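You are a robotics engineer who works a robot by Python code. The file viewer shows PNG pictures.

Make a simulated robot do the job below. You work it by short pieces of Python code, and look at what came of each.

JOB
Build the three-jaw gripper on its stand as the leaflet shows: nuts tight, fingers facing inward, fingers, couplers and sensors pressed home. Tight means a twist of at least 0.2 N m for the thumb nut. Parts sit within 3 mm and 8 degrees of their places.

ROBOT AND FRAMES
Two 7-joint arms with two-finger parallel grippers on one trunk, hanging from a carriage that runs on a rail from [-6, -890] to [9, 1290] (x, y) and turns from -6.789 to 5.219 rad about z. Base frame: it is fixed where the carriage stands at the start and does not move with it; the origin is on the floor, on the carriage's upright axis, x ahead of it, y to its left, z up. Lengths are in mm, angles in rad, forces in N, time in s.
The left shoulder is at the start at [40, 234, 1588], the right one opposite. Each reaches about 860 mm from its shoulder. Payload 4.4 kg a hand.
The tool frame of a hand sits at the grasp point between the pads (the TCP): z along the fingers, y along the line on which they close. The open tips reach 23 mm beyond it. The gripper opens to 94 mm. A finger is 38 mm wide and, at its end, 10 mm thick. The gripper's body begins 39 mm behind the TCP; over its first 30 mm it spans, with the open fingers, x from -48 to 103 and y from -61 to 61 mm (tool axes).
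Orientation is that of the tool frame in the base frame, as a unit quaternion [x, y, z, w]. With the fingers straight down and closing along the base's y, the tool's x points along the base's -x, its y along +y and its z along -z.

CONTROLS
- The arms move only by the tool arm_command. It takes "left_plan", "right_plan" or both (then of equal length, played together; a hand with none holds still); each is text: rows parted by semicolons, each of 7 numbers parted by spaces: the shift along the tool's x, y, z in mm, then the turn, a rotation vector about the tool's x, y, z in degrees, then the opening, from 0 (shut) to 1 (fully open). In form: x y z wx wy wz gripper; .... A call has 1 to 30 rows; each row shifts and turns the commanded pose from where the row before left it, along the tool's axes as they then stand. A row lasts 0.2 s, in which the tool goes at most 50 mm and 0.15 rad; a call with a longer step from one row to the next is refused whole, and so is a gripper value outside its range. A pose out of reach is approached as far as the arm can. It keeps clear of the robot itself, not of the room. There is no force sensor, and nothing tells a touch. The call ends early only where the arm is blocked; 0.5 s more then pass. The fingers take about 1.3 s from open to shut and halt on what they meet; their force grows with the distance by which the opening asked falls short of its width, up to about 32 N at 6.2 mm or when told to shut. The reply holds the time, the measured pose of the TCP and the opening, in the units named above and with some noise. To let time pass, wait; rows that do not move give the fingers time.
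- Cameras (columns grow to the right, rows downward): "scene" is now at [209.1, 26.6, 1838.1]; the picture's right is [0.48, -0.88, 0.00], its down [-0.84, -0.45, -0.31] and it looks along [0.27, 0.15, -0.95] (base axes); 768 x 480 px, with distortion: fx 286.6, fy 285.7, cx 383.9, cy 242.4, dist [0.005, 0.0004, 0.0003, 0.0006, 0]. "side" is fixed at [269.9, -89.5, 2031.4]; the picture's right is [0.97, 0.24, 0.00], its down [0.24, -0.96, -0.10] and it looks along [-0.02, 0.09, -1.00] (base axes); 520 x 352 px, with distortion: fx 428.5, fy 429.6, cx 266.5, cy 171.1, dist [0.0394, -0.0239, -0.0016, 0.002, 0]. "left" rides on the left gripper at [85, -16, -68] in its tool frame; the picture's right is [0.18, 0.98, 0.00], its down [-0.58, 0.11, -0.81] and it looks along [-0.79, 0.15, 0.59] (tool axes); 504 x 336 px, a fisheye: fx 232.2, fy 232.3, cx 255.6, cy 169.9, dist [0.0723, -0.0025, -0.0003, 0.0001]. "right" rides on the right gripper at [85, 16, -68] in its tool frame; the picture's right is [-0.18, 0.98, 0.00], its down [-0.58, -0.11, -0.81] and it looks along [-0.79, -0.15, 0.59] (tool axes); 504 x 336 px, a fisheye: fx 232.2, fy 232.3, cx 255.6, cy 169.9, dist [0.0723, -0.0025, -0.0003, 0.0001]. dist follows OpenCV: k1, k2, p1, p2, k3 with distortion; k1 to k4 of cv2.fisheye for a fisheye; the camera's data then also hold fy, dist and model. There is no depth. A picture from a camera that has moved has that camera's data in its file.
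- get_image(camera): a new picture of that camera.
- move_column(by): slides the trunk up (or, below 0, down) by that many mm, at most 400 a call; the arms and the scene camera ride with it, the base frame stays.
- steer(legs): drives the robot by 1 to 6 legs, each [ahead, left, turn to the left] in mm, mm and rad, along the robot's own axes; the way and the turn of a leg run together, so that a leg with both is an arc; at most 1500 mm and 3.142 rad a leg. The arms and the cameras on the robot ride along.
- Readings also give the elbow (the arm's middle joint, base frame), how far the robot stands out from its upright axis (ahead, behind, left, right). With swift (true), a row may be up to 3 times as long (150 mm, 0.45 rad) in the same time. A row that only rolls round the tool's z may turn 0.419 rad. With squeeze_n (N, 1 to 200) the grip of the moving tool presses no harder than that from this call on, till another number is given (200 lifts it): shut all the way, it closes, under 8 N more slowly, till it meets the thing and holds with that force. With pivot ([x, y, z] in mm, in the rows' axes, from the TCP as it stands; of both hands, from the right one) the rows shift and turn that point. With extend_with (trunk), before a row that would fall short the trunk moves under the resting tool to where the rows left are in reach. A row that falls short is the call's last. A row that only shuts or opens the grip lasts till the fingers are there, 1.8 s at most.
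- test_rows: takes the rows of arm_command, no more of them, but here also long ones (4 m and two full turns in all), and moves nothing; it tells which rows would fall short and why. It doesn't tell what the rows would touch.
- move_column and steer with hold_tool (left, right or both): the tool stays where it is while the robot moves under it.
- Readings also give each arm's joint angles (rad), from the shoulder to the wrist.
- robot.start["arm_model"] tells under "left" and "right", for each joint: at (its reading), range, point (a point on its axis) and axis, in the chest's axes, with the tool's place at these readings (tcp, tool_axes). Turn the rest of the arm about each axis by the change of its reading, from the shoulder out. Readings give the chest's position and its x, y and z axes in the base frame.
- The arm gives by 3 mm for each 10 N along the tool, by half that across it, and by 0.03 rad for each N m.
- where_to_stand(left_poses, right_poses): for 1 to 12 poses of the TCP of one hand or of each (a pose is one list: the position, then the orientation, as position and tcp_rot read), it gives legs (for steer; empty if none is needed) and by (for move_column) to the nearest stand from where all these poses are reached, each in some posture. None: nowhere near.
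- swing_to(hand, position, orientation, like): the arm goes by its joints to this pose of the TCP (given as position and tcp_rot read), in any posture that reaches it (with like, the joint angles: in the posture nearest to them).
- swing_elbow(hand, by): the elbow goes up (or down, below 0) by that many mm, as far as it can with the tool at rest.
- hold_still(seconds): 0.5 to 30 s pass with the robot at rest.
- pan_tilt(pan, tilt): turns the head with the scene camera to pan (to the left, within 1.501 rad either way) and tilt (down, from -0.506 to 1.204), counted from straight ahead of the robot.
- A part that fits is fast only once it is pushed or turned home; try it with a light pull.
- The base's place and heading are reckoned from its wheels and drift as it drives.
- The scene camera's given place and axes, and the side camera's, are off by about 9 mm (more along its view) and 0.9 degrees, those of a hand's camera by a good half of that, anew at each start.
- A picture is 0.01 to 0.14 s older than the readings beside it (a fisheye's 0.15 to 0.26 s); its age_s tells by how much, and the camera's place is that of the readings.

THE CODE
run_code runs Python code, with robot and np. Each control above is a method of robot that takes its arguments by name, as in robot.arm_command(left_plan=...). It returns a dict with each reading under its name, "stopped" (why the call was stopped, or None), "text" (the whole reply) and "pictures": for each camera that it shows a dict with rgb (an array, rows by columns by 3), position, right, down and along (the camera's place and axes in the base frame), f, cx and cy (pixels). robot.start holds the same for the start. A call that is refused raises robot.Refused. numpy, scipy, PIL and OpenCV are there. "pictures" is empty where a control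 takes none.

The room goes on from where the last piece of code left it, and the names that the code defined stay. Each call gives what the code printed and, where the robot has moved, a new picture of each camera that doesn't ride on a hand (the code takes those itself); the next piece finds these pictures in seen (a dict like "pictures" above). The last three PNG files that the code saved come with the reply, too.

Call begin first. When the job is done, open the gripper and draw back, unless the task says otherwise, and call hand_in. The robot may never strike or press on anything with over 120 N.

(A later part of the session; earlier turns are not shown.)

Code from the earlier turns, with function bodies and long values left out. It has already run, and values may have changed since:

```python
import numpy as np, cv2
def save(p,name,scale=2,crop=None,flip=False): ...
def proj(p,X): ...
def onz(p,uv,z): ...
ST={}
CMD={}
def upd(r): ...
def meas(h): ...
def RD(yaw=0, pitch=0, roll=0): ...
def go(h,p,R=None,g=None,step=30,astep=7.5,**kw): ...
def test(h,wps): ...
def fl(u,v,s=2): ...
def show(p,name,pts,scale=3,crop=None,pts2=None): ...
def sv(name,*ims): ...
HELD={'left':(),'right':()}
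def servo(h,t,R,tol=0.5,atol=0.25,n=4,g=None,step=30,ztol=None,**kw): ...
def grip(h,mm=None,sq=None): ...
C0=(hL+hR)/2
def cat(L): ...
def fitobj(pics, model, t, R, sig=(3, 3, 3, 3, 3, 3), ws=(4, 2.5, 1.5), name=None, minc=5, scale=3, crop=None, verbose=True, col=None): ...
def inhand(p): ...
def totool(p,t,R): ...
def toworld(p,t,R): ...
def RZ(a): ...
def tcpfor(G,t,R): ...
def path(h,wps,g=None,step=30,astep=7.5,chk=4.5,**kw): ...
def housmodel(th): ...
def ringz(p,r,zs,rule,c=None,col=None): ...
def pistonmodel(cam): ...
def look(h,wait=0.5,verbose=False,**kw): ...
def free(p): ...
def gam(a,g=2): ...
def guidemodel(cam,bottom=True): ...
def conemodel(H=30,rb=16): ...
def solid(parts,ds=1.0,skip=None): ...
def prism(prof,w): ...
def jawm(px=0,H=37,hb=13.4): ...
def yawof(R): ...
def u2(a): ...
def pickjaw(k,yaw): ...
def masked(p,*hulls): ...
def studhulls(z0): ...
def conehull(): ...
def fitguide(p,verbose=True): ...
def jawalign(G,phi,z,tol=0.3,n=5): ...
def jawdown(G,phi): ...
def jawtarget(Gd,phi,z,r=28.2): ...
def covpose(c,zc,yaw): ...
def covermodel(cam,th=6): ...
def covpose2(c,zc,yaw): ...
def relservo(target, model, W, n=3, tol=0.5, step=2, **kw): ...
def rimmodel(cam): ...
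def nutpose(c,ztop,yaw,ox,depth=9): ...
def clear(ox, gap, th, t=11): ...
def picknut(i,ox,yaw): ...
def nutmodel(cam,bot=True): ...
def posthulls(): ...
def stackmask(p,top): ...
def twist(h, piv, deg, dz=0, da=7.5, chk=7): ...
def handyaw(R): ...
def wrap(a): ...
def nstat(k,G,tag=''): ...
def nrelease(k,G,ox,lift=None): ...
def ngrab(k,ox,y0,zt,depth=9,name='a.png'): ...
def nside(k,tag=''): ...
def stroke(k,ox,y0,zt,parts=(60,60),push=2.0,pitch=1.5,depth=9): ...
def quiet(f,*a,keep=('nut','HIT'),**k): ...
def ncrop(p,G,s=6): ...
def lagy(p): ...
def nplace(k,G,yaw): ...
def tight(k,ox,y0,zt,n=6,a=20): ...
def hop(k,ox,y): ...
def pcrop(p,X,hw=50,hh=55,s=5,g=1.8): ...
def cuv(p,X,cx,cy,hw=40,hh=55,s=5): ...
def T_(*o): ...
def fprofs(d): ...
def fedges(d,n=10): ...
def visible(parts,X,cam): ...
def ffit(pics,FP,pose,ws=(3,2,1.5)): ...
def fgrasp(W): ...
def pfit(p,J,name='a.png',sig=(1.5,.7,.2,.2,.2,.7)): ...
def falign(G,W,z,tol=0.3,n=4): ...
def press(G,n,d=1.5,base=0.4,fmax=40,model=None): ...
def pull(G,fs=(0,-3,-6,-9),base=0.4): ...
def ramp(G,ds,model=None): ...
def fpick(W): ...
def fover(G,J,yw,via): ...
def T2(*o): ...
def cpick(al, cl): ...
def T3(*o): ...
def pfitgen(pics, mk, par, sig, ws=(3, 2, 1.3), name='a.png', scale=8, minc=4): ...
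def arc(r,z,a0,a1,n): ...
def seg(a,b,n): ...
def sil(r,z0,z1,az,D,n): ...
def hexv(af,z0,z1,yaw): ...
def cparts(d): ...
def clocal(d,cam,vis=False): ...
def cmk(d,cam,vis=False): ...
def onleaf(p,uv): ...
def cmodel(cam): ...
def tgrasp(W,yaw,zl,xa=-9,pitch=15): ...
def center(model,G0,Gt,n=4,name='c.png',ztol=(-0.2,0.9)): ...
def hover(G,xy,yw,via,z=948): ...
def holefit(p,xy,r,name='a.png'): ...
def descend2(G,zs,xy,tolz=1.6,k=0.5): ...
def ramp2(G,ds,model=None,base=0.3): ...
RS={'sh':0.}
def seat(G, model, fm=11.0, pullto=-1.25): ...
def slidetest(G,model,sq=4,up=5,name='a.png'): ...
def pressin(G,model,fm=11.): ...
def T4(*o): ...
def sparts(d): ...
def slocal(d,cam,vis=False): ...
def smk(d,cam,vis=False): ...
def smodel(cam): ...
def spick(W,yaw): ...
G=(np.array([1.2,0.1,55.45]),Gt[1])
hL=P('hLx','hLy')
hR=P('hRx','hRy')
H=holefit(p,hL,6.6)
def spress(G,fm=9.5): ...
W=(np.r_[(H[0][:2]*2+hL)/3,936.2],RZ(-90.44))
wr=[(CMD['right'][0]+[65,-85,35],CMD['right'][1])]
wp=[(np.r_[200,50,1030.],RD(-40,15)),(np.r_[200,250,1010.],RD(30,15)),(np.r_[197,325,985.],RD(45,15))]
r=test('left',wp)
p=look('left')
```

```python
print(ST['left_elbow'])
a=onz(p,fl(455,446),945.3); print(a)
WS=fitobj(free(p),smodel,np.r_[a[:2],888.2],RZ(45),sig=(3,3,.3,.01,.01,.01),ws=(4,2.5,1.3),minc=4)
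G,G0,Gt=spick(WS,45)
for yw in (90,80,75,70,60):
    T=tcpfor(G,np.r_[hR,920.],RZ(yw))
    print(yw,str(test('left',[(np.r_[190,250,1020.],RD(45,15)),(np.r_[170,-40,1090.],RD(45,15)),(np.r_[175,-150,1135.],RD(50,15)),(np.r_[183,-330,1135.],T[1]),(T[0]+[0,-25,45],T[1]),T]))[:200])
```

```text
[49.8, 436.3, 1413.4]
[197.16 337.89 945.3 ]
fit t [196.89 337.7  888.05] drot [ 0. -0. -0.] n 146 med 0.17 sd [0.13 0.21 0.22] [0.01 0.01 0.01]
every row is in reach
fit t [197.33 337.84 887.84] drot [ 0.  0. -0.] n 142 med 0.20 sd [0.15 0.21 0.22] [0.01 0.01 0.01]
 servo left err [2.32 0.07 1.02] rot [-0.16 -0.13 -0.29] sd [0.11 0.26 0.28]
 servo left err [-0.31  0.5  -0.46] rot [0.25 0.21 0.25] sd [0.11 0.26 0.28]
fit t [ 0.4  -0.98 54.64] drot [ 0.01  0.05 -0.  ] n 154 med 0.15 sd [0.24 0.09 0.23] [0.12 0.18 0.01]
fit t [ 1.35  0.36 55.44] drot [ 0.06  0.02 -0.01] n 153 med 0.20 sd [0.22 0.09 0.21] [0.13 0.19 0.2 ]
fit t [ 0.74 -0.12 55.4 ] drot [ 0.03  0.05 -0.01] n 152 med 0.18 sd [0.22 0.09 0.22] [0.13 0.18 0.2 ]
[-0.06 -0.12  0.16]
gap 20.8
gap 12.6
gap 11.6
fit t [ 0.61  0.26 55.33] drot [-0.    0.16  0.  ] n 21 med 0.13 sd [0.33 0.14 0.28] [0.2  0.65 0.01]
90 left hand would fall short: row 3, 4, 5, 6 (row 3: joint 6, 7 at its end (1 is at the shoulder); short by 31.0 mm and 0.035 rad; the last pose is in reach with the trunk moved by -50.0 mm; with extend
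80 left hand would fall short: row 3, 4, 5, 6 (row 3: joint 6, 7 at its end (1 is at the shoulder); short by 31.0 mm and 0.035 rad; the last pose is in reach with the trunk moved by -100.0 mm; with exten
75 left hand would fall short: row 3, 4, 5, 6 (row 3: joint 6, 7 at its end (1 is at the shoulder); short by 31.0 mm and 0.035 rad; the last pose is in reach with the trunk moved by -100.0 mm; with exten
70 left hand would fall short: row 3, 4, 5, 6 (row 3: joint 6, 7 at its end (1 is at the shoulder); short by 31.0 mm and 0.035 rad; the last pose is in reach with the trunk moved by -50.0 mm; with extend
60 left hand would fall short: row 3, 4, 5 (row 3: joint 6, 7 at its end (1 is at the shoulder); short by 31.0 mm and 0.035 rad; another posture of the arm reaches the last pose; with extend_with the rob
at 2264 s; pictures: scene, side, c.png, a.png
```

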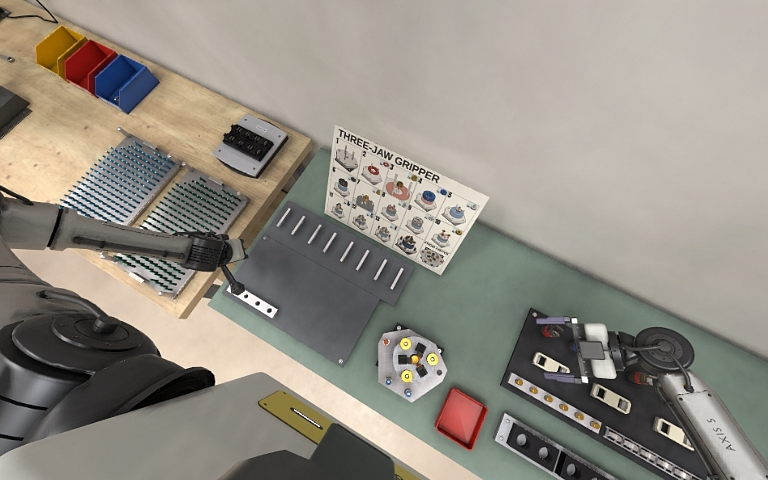

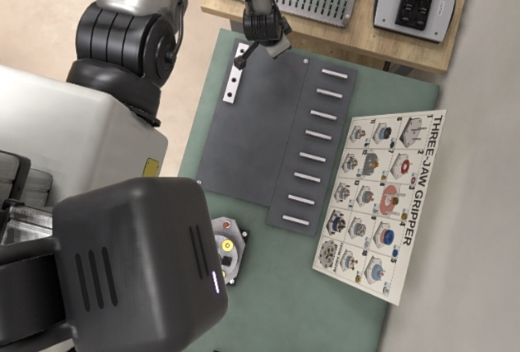

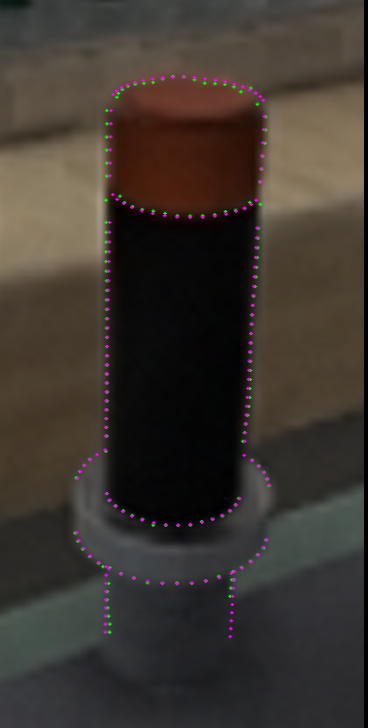

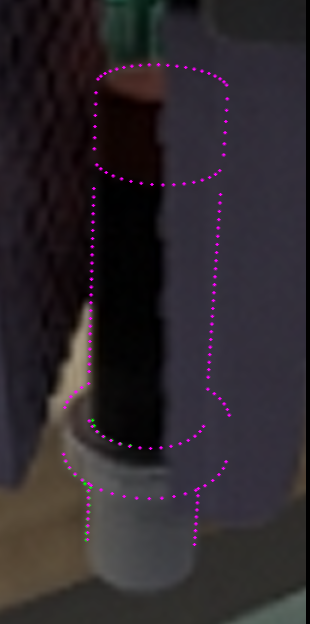

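```python
G=(np.array([0.7,0.1,55.37]),Gt[1])
for yw in (80,70,60,50,40):
    T=tcpfor(G,np.r_[hR,920.],RZ(yw))
    print('front',yw,str(test('left',[(np.r_[150,200,1020.],RD(35,15)),(np.r_[50,-120,1025.],RD(25,15)),(np.r_[60,-300,1025.],RD(35,15)),(T[0]+[-10,-30,45],T[1]),T]))[:170])
for yw in (-260,-250,-240,-225):
    T=tcpfor(G,np.r_[hR,920.],RZ(yw))
    print('back',yw,str(test('left',[(np.r_[230,150,1020.],RD(-30,15)),(np.r_[290,-60,1025.],RD(-120,15)),(np.r_[300,-260,1025.],RD(-190,15)),(T[0]+[20,-25,45],T[1]),T]))[:170])
```

```text
front 80 left hand would fall short: row 4, 5 (row 4: the arm would meet the robot's body; short by 92.0 mm and 0.593 rad; the last pose is in reach with the trunk moved by -100.0
front 70 left hand would fall short: row 4, 5 (row 4: the arm would meet the robot's body; short by 88.0 mm and 0.454 rad; the last pose is in reach with the trunk moved by -50.0 
front 60 left hand would fall short: row 4, 5 (row 4: the arm would meet the robot's body; short by 82.0 mm and 0.314 rad; another posture of the arm reaches the last pose; with e
front 50 left hand would fall short: row 4, 5 (row 4: the arm would meet the robot's body; short by 75.0 mm and 0.175 rad; another posture of the arm reaches the last pose; with e
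front 40 left hand would fall short: row 4, 5 (row 4: the arm would meet the robot's body; short by 66.0 mm and 0.052 rad; another posture of the arm reaches the last pose; with e
back -260 every row is in reach
back -250 every row is in reach
back -240 every row is in reach
back -225 every row is in reach
at 2264 s; pictures: scene, side
```

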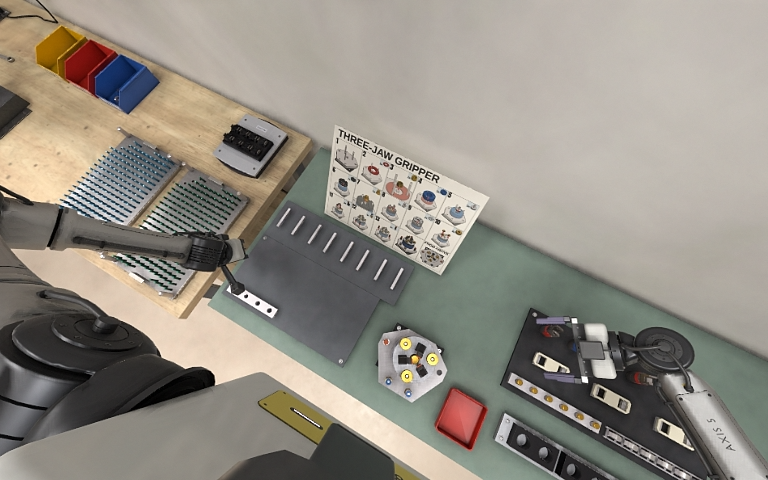

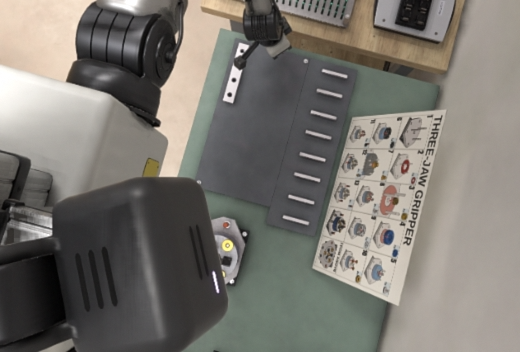

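```python
YW=-255
T=tcpfor(G,np.r_[hR,948.],RZ(YW))
wp=[(np.r_[230,150,1020.],RD(-30,15)),(np.r_[290,-60,1025.],RD(-120,15)),(np.r_[305,-260,1025.],RD(-190,15)),(np.r_[262,-325,1025.],RD(-225,15)),(T[0]+[15,-28,18],T[1])]
r=test('left',wp+[(T[0]-[0,0,38],T[1])]); print(r); assert 'every row' in str(r)
def armclear():
    t,R=meas('left'); w=t+R.apply([0,0,-162]); e=np.array(ST['left_elbow']); L=w+np.linspace(0,1,50)[:,None]*(e-w)
    d=np.linalg.norm(L-np.r_[C0,1062],axis=1).min(); print('wrist',w,'elbow',e,'axis distance to finger tops %.0f'%d,ST['left_joint angles'])
path('left',wp[:2],chk=7); path('left',wp[2:3],step=20,chk=7); armclear()
path('left',wp[3:4],step=15,chk=7); armclear()
path('left',wp[4:],step=12,chk=7); armclear()
p=look('left'); save(p,'b.png',flip=True)
q=look('right'); save(q,'c.png',flip=True)
```

```text
every row is in reach
wrist [ 346.85 -266.77 1179.74] elbow [ 360.2   36.2 1294.7] axis distance to finger tops 205 [1.058, 0.009, -1.908, 1.534, 1.311, -1.278, -1.691]
wrist [ 292.   -355.78 1176.83] elbow [ 342.6  -54.5 1299.9] axis distance to finger tops 194 [1.056, -0.257, -2.004, 1.377, 1.34, -1.372, -2.159]
wrist [ 213.38 -393.72 1172.28] elbow [ 303.2  -95.2 1270. ] axis distance to finger tops 167 [0.922, -0.361, -2.007, 1.368, 1.154, -1.531, -2.529]
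at 2276 s; pictures: scene, side, b.png, c.png
```

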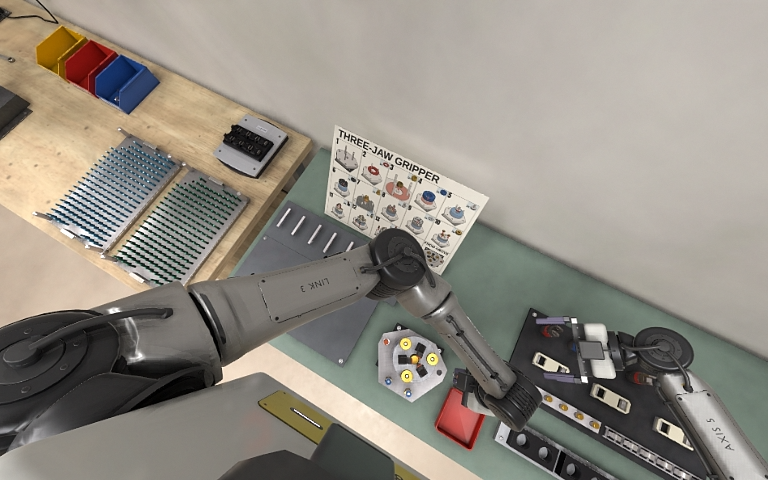

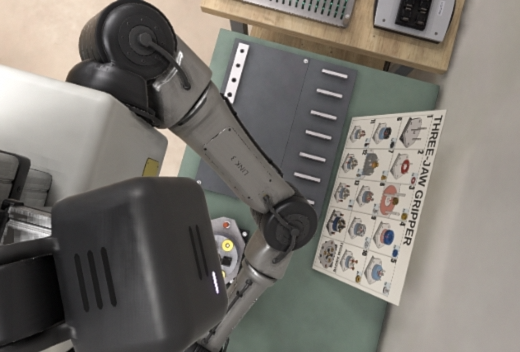

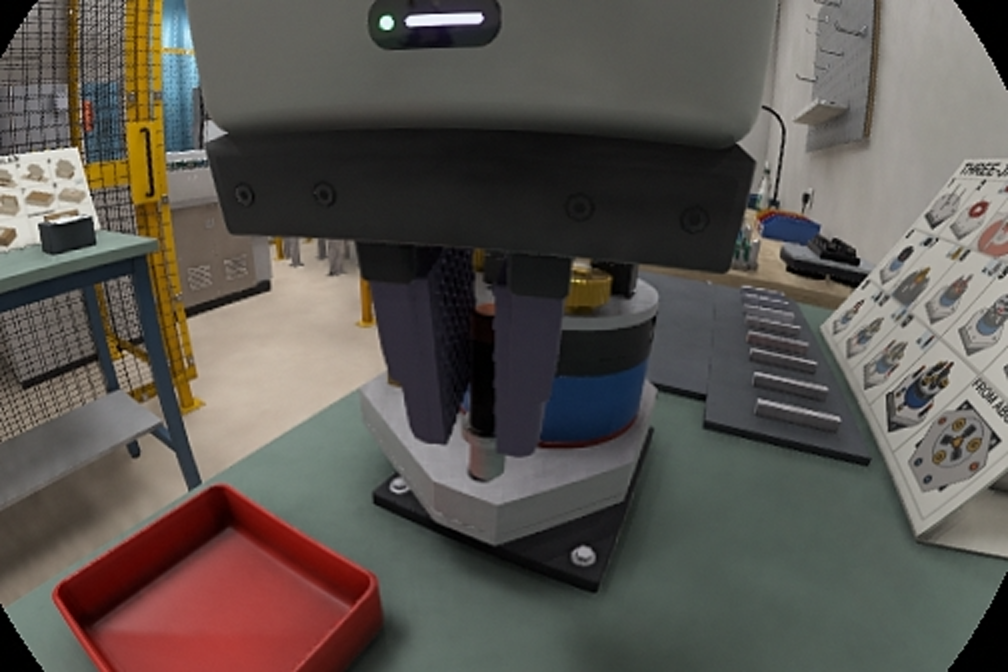

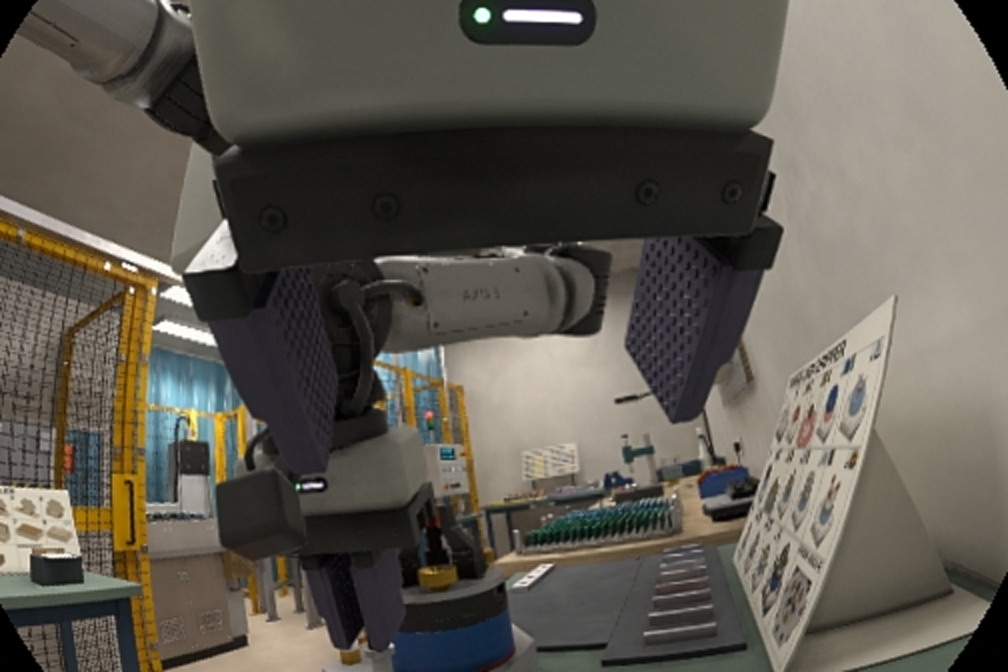

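```python
go('left',T[0]+[3,-7,6],T[1],step=8,chk=7)
p=servo('left',*T,n=2,step=5); armclear()
H=holefit(p,hR,6.6); print(H[0][:2]-hR)
Gx=fitobj(inhand(p),smodel,*G,sig=(.6,.4,.2,.2,.7,.01),ws=(2,1.3),minc=4)
save(p,'b.png',flip=True)
```

```text
servo left err [ 1.32 -1.18 -3.12] rot [0.29 0.04 0.25] sd [0.17 0.2  0.23]
 servo left err [-0.84  0.33 -0.49] rot [0.38 0.01 0.21] sd [0.17 0.2  0.23]
wrist [ 197.19 -362.33 1157.26] elbow [ 302.1  -71.4 1262.3] axis distance to finger tops 141 [0.902, -0.298, -2.049, 1.463, 1.114, -1.513, -2.468]
fit t [ 183.03 -309.81  936.2 ] drot [ 0. -0.  0.] n 41 med 0.13 sd [0.1  0.13 0.05] [0.01 0.01 0.01]
[ 0.35 -0.47]
fit t [ 0.67  0.05 55.37] drot [-0.01  0.01  0.  ] n 22 med 0.10 sd [0.29 0.13 0.19] [0.19 0.63 0.01]
at 2279 s; pictures: scene, side, a.png, b.png
```

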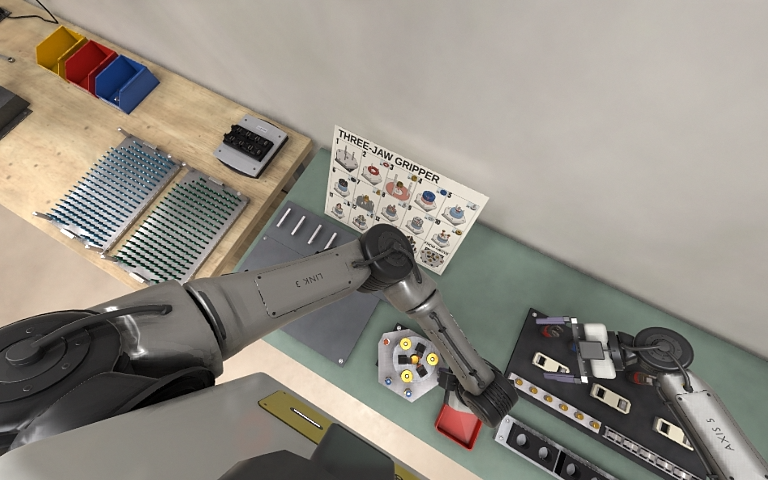

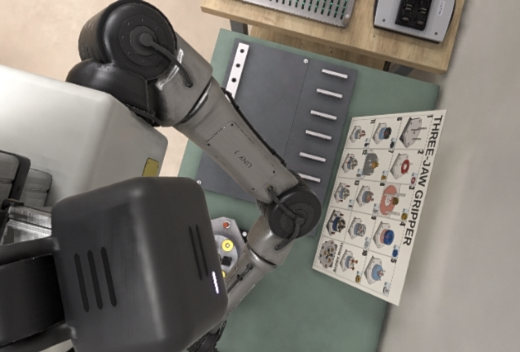

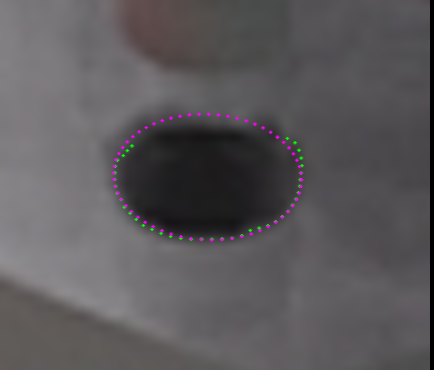

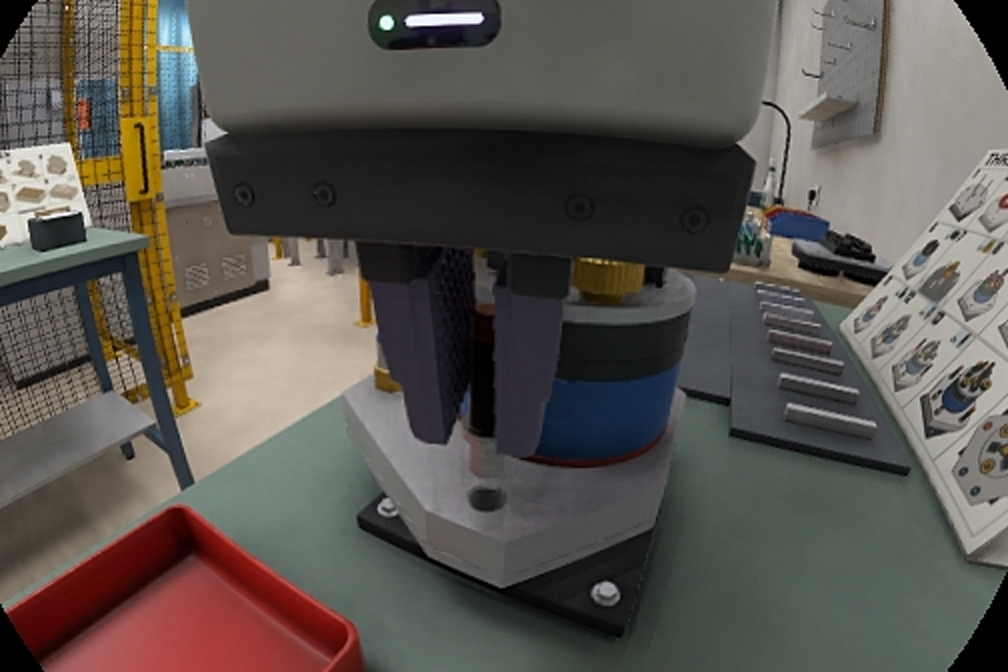

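```python
W=(np.r_[(H[0][:2]*3+hR)/4,936.2],RZ(YW))
p=falign(G,W,939,n=4)
p=descend2(G,[937,935.2,933,930,926.5,923],W[0][:2])
assert toworld(p,*G)[0][2]<924.7
p=spress(G)
save(p,'b.png',flip=True)
print(toworld(p,*G)[0])
p=slidetest(G,smodel,sq=2)
```

```text
err [1.26 0.85 8.6 ] rot [0.37 0.01 0.22]
 err [-0.82 -1.23  0.58] rot [-0.28  0.01 -0.06]
 err [0.15 0.12 0.23] rot [-0.21  0.07 -0.11]
aim 937 obj [  0.06  -0.08 937.32] [  0.13   0.27 104.96] lag 0.62
aim 935.2 obj [  0.07   0.03 935.67] [  0.13   0.28 104.94] lag 1.09
aim 933 obj [  0.08   0.32 932.47] [  0.17   0.3  104.99] lag 0.57
aim 930 obj [  0.18  -0.05 930.7 ] [  0.12   0.29 104.88] lag 1.27
aim 926.5 obj [  0.12  -0.22 926.11] [  0.14   0.24 104.92] lag 0.86
aim 923 obj [  0.14   0.15 922.49] [  0.06   0.26 104.96] lag 0.36
cmd 920.64 obj [ 183.46 -309.66  920.82] [  0.19   0.22 105.04] lag 0.17 
cmd 919.17 obj [ 182.83 -309.62  920.32] [  0.13   0.11 104.96] lag 1.15 
cmd 917.69 obj [ 182.75 -309.55  920.27] [  0.13   0.04 104.95] lag 2.59 
cmd 916.19 obj [ 182.86 -309.72  920.48] [  0.1    0.03 104.97] lag 4.29 
cmd 914.68 obj [ 182.75 -309.58  920.36] [  0.15   0.05 104.98] lag 5.67 
cmd 913.19 obj [ 182.78 -309.63  920.39] [  0.14   0.02 104.97] lag 7.20 
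cmd 911.70 obj [ 182.85 -309.65  920.42] [  0.12  -0.01 104.94] lag 8.72 
cmd 910.22 obj [ 182.69 -309.39  920.22] [  0.19  -0.1  104.97] lag 10.00 
cmd 916.71 obj [ 182.76 -309.43  920.26] [  0.16  -0.05 104.98] lag 3.55 
cmd 919.42 obj [ 182.7  -309.5   920.29] [  0.13   0.12 104.95] lag 0.87 
[ 182.7  -309.5   920.29]
gap 13.0
hand rose 5.06 gap 13.0
at 2309 s; pictures: scene, side, b.png, a.png
```

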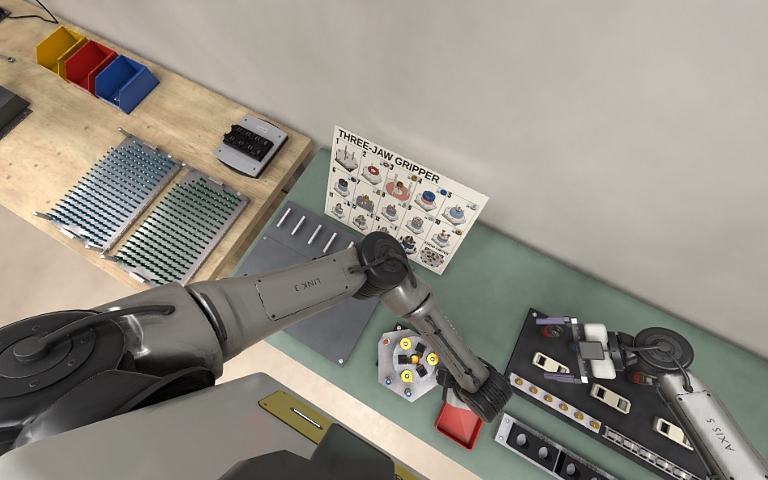

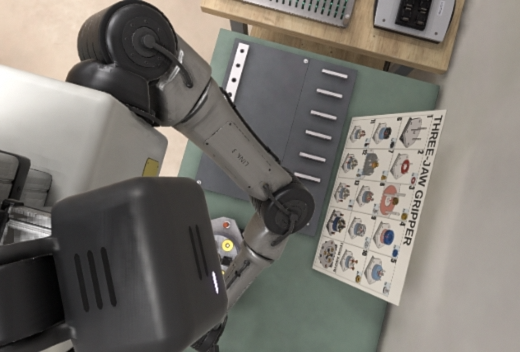

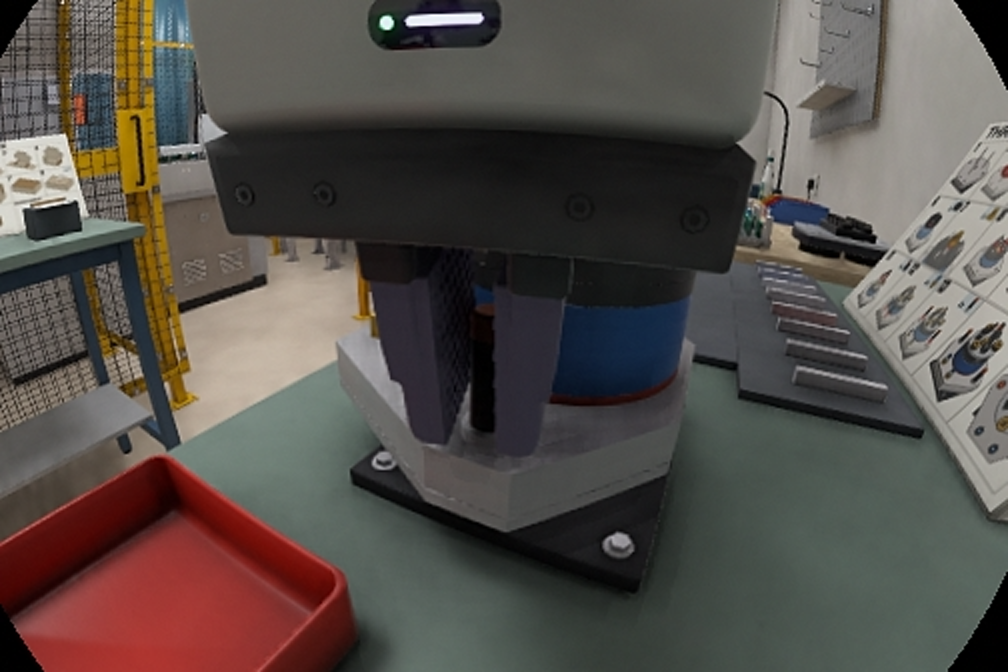

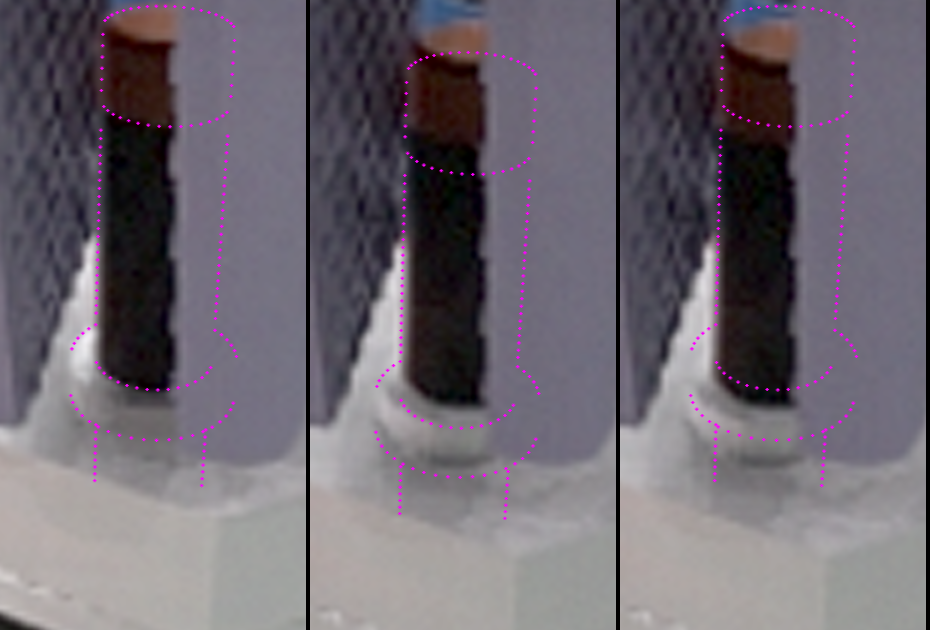

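```python
grip('left',0,200)
p=look('left')
Gi=fitobj(inhand(p),smodel,G[0]+G[1].apply([0,0,-1.9]),G[1],sig=(.5,.3,1,.1,.5,.01),ws=(3,2,1.3),minc=3,name='a.png',scale=5)
print(toworld(p,*Gi)[0]); G=(Gi[0],G[1])
def bounce(G,zseat,base,n=4,up=0.8):
    # alternate between a light push and a light pull; a loose part follows the aim, a latched one stays
    out=[]
    for i in range(n):
        for c in (-1.2,up):
            cz=toworld_cmd(G); go('left',CMD['left'][0]+[0,0,zseat-base+c-cz],step=2,chk=0)
            p=look('left'); out.append(round(toworld(p,*G)[0][2]-zseat,2))
    print('push',out[0::2],'pull',out[1::2]); return p
def toworld_cmd(G): return CMD['left'][0][2]+CMD['left'][1].apply(G[0])[2]
RS['sh']=0
p=ramp2(G,[-1.5,-1.5,-1.5,-2,-2,-2,-2,4,3.5])
zs=toworld(p,*G)[0][2]
p=bounce(G,zs,0.7)
```

```text
gap 11.8
fit t [ 1.22  0.18 57.45] drot [-0.01  0.04  0.  ] n 25 med 0.15 sd [0.4  0.15 0.52] [0.1  0.48 0.01]
[ 182.87 -309.32  924.04]
cmd 921.33 obj [ 183.04 -309.48  922.3 ] [  0.23   0.15 104.99] lag 0.97 
cmd 919.81 obj [ 182.75 -309.87  920.56] [  0.04   0.24 104.99] lag 0.76 
cmd 918.33 obj [ 183.29 -310.35  920.83] [  0.04   0.15 104.97] lag 2.51 
cmd 916.32 obj [ 182.75 -309.87  920.52] [  0.07   0.18 104.99] lag 4.20 
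cmd 914.34 obj [ 182.72 -309.43  920.12] [  0.14   0.08 105.16] lag 5.78 
cmd 912.36 obj [ 182.62 -309.33  920.09] [  0.12   0.   105.09] lag 7.73 
cmd 910.40 obj [ 182.49 -309.22  920.07] [  0.19  -0.16 105.04] lag 9.67 
cmd 914.39 obj [ 182.46 -309.19  920.07] [  0.17  -0.1  105.06] lag 5.68 
cmd 917.85 obj [ 182.49 -309.2   919.86] [  0.3    0.06 105.1 ] lag 2.01 
push [np.float64(0.02), np.float64(0.01), np.float64(0.32), np.float64(0.29)] pull [np.float64(0.07), np.float64(0.28), np.float64(0.28), np.float64(0.28)]
at 2328 s; pictures: scene, side, a.png
```

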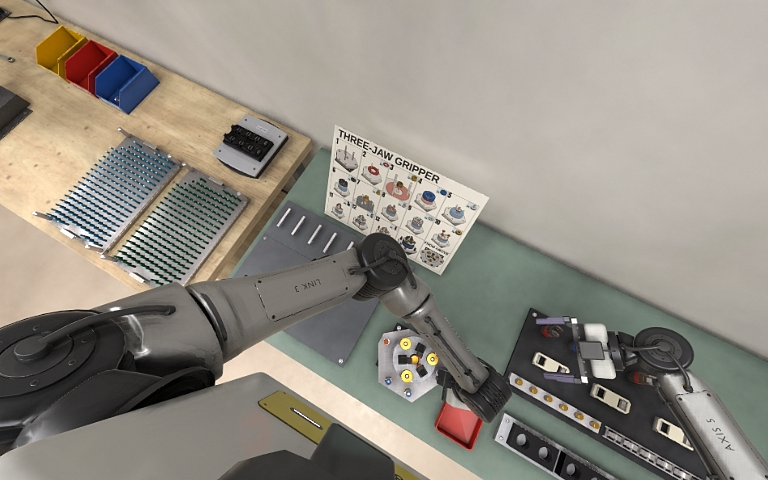

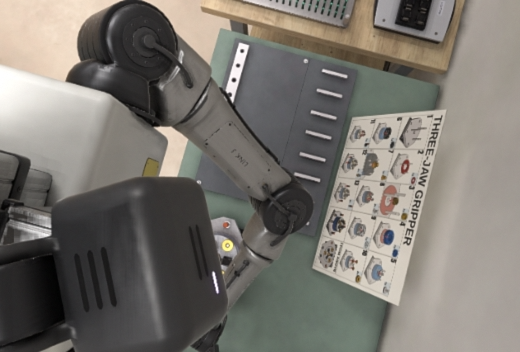

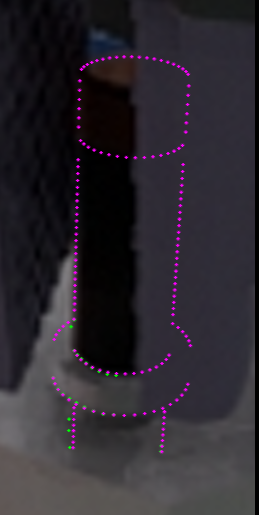

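```python
def pullramp(G,d=0.45,n=12,stop=1.4):
    p=look('left'); lag=p['t'][2]-CMD['left'][0][2]
    if lag>1.5:
        p=quiet(ramp2,G,[lag-1.2],keep=('zz',))
    z0=toworld(p,*G)[0][2]; L=[]
    for i in range(n):
        go('left',CMD['left'][0]+[0,0,d],step=2,chk=0); p=look('left'); z=toworld(p,*G)[0][2]
        L.append('%.2f/%.2f'%(z,p['t'][2]-CMD['left'][0][2]))
        if z>z0+stop: break
    print('z/lag',' '.join(L)); return p
def pushto(G,fm):
    p=look('left'); RS['sh']=0.; L=[]
    for i in range(20):
        lag=p['t'][2]-CMD['left'][0][2]
        if lag>fm-0.4: break
        p=quiet(ramp2,G,[-min(2.,max(0.7,fm-lag))],keep=('zz',)); L.append('%.2f/%.2f'%(toworld(p,*G)[0][2],p['t'][2]-CMD['left'][0][2]))
    print('push',' '.join(L)); return p
print('1: as it is'); p=pullramp(G)
print('2: fresh insertion, 30 N'); p=quiet(descend2,G,[926,931,927,923],W[0][:2],tolz=2.5,keep=('aim','BLOCK'))
p=pushto(G,10); p=pullramp(G)
```

```text
1: as it is
z/lag 920.14/-0.28 920.15/-0.72 921.67/0.43
2: fresh insertion, 30 N
aim 926 obj [ -0.59   0.66 925.71] [  0.28   0.33 104.99] lag 0.07
aim 931 obj [ -0.42   0.74 930.47] [  0.25   0.21 105.01] lag -0.48
aim 927 obj [ -0.25   0.34 927.03] [  0.23   0.18 104.98] lag -0.46
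aim 923 obj [ -0.1    0.15 923.15] [  0.36  -0.08 105.09] lag -0.37
push 921.56/0.04 919.88/0.36 919.90/2.38 920.12/4.60 919.96/6.45 920.02/8.49 920.09/10.05
z/lag 920.05/0.78 920.00/0.28 920.17/0.00 920.02/-0.58 920.12/-0.93 920.10/-1.40 920.29/-1.65 920.38/-2.00 923.05/0.20
at 2360 s; pictures: scene, side
```

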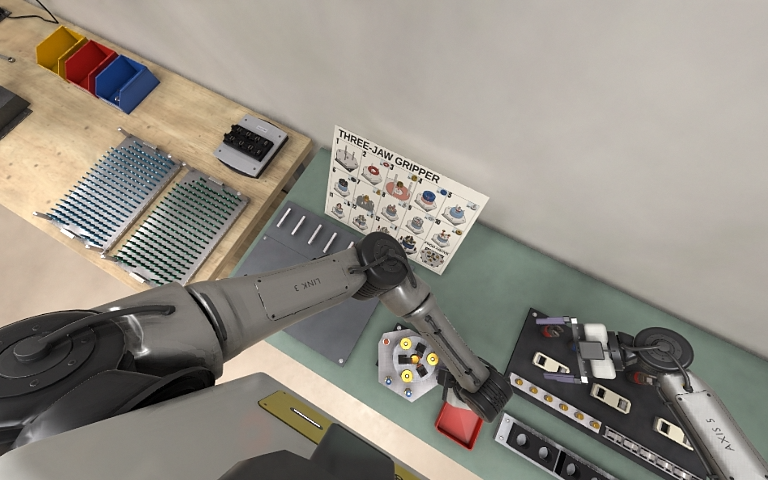

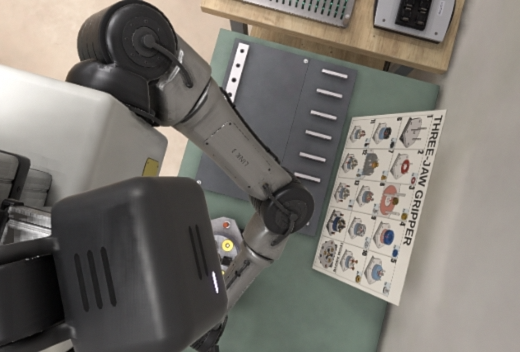

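```python
print('3: from 3 mm up, 30 N'); p=pushto(G,10); p=pullramp(G,stop=1.8)
print('4: fresh insertion, light push'); p=quiet(descend2,G,[926,931,927,923],W[0][:2],tolz=2.5,keep=('BLOCK',))
p=pushto(G,1.5); p=pullramp(G,stop=1.8)
```

```text
3: from 3 mm up, 30 N
push 920.45/-0.40 920.44/1.57 920.40/3.53 920.26/5.38 920.38/7.50 920.25/9.35 920.24/10.04
z/lag 920.28/0.82 920.28/0.38 920.27/-0.08 920.29/-0.52 920.33/-0.93 920.32/-1.39 920.33/-1.82 922.67/0.06
4: fresh insertion, light push
push 921.29/0.58 919.75/-0.06 919.66/1.42
z/lag 919.77/1.09 919.76/0.62 920.03/0.44 920.04/0.00 920.02/-0.46 920.12/-0.80 920.12/-1.26 920.14/-1.68 920.07/-2.20 919.83/-2.88 919.82/-3.33 922.22/-1.40
at 2401 s; pictures: scene, side
```

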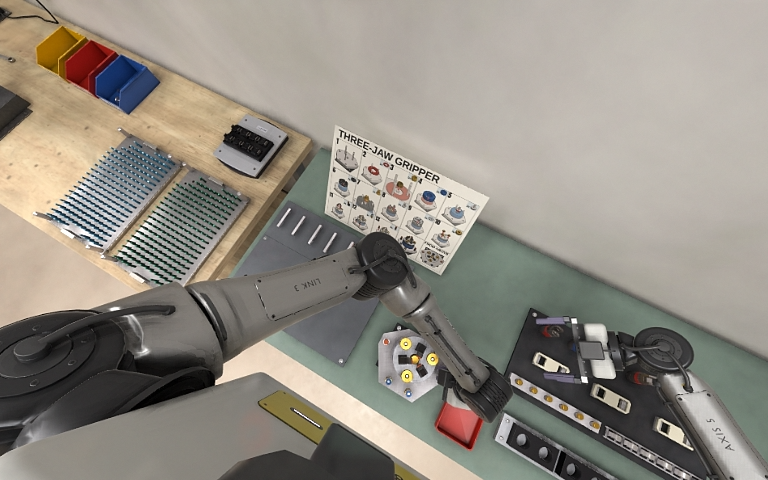

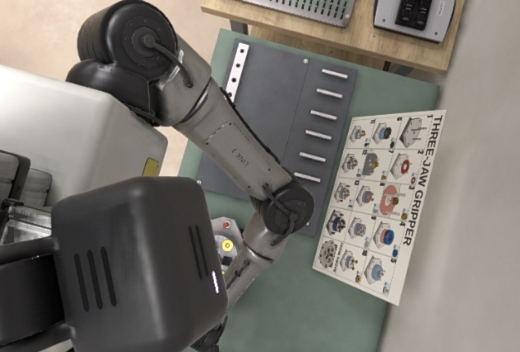

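```python
print('control A'); p=pullramp(G,n=12,stop=20)
p=quiet(ramp2,G,[-2,-2,-1.5],keep=('cmd',))
print('control B'); p=pullramp(G,n=10,stop=20)
```

```text
control A
z/lag 922.69/-1.39 923.05/-1.49 923.31/-1.68 923.77/-1.67 924.41/-1.49 925.26/-1.06 925.35/-1.42 925.98/-1.25 926.95/-0.71 927.01/-1.11 927.31/-1.28 927.33/-1.70
cmd 927.05 obj [ 182.99 -309.86  926.57] [  0.45  -0.1  104.99] lag -0.48 
cmd 925.03 obj [ 182.79 -309.7   924.61] [  0.43   0.02 105.12] lag -0.42 
cmd 923.55 obj [ 183.09 -310.02  922.95] [  0.38  -0.1  105.03] lag -0.60 
control B
z/lag 922.90/-1.10 923.72/-0.70 923.78/-1.10 923.82/-1.50 923.82/-1.95 924.48/-1.73 925.59/-1.09 925.68/-1.45 926.04/-1.54 927.08/-0.93
at 2425 s; pictures: scene, side
```

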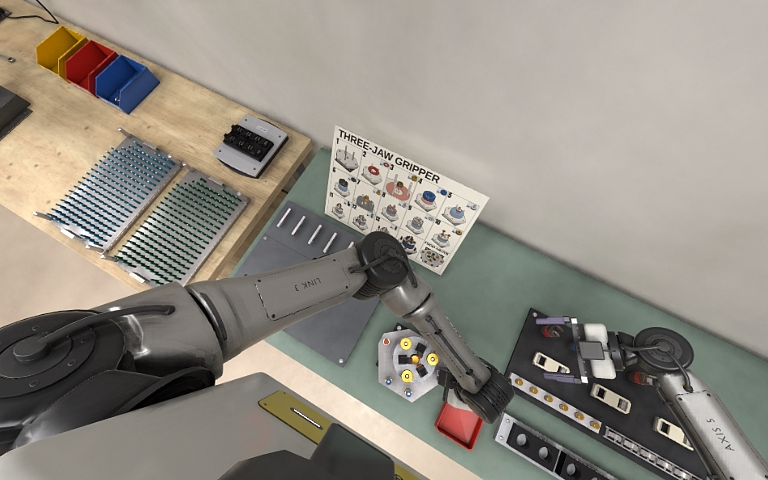

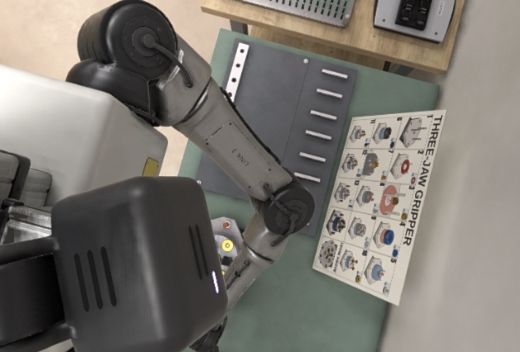

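```python
def sfit(p,z=920.2,name=None,sz=2.5):
    return fitobj(free(p),smodel,np.r_[hR,z],RZ(YW),sig=(.4,.4,sz,.2,.2,.01),ws=(4,2.5,1.3),minc=4,name=name,scale=5)
def slide2(G,model,W0,sq=2,up=5,name='a.png',settle=2.0):
    grip('left',0,sq); upd(robot.hold_still(seconds=settle))
    p0=look('left'); Ga=totool(p0,*W0)
    go('left',CMD['left'][0]+[0,0,up],step=1,chk=0)
    p=look('left'); print('hand rose %.2f'%(p['t'][2]-p0['t'][2]),'gaps',p0['gap'],p['gap'])
    ims=[]
    for pp_,Gq in ((p0,Ga),(p,totool(p,*W0)),(p,Ga)):
        X,T=model(Gq[1].inv().apply(inhand(pp_)['position']-Gq[0])); u=proj(inhand(pp_),Gq[0]+Gq[1].apply(X))
        if not ims: c=(int(u[:,0].min())-12,int(u[:,1].min())-18,int(u[:,0].max())+12,int(u[:,1].max())+10)
        q=dict(inhand(pp_)); q['rgb']=gam(pp_['rgb'],1.6); ims.append(show(q,None,u[:0],6,c,u))
    sv(name,*ims); return p
p=quiet(descend2,G,[924,922.3],W[0][:2],tolz=2.5,keep=('aim',))
grip('left',20,200)
go('left',CMD['left'][0]+[0,0,-2.5],step=2,chk=0)
p=look('left'); W0=sfit(p,name='b.png')
p=slide2(G,smodel,W0)
```

```text
aim 924 obj [ -0.22  -0.03 924.49] [  0.48  -0.05 105.03] lag -0.44
aim 922.3 obj [  0.23  -0.13 921.6 ] [  0.44   0.12 105.05] lag -1.09
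gap 19.6
fit t [ 182.92 -309.68  920.59] drot [-0.03  0.1   0.  ] n 60 med 0.17 sd [0.17 0.28 0.18] [0.19 0.17 0.01]
gap 12.6
hand rose 4.58 gaps 12.6 12.7
at 2437 s; pictures: scene, side, b.png, a.png
```

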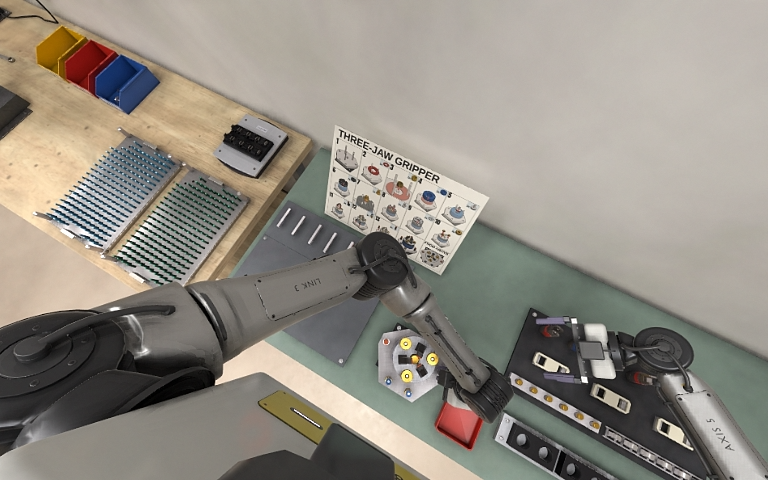

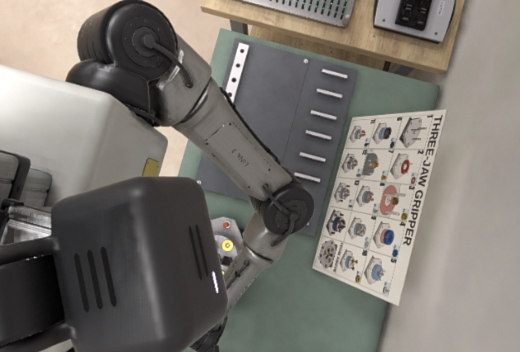

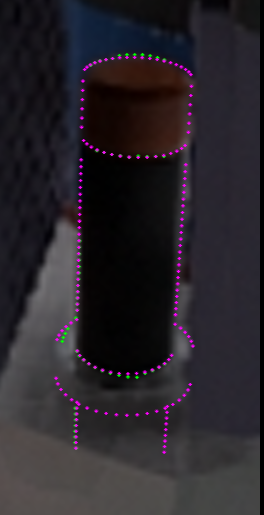

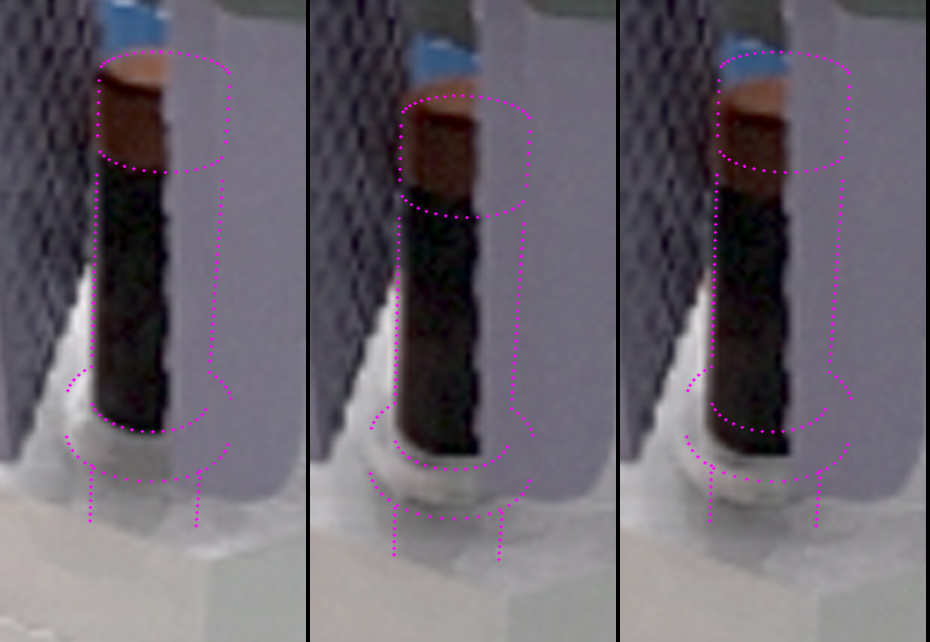

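```python
def regrip(dz=0):
    p=look('left'); W0=sfit(p)
    Gt_=np.array([0.8,0,55.4+dz]); Ga=totool(p,*W0)
    for i in range(3):
        e=Ga[0]-Gt_
        if abs(e[1])<0.35 and abs(e[0])<0.8 and abs(e[2])<1: break
        go('left',CMD['left'][0]+CMD['left'][1].apply(e*(1 if i==0 else .7)),step=2,chk=7); p=look('left'); Ga=totool(p,*W0)
    print('offset',Ga[0]-Gt_)
    grip('left',0,6); grip('left',0,200); p=look('left')
    return totool(p,np.r_[W0[0][:2],920.2],W0[1])
grip('left',20,200)
G=regrip()
print('E1: dropped on its seat, never pressed'); p=pullramp(G,n=10,stop=1.8)
```

```text
gap 19.8
fit t [ 182.85 -309.71  920.3 ] drot [ 0.05 -0.05  0.  ] n 69 med 0.19 sd [0.18 0.27 0.2 ] [0.19 0.18 0.01]
offset [ 0.17  0.36 -0.25]
gap 12.5
gap 11.9
E1: dropped on its seat, never pressed
z/lag 920.17/-1.06 922.06/0.38
at 2449 s; pictures: scene, side
```

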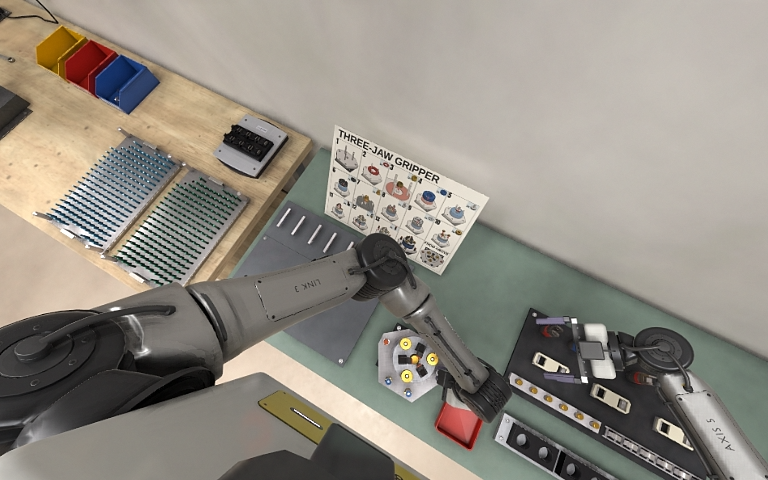

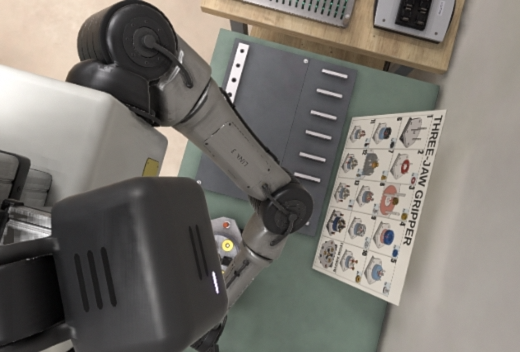

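```python
def freshpress(G):
    p=quiet(descend2,G,[926,931,927,923],W[0][:2],tolz=2.5,keep=('BLOCK',))
    p=pushto(G,10); lag=p['t'][2]-CMD['left'][0][2]
    p=quiet(ramp2,G,[lag-4],keep=('zz',)); lag=p['t'][2]-CMD['left'][0][2]
    p=quiet(ramp2,G,[lag-1.6],keep=('cmd',))
    return p
p=freshpress(G)
grip('left',20,200)
p=look('left'); W0=sfit(p); print('offset',totool(p,*W0)[0]-G[0],'lag',p['t'][2]-CMD['left'][0][2])
p=slide2(G,smodel,W0,sq=1,up=6)
```

```text
push 920.39/-0.44 920.41/1.57 920.39/3.55 920.39/5.50 920.32/7.44 920.21/9.30 920.26/10.04
cmd 918.57 obj [ 182.59 -309.32  920.22] [ -0.05  -0.3  105.02] lag 1.65 
gap 19.8
fit t [ 182.87 -309.66  920.55] drot [-0.01  0.05  0.  ] n 66 med 0.24 sd [0.18 0.28 0.17] [0.18 0.17 0.01]
offset [-1.05  0.11 -2.28] lag -0.383842794695056
gap 12.6
hand rose 5.60 gaps 12.7 12.7
at 2479 s; pictures: scene, side, a.png
```

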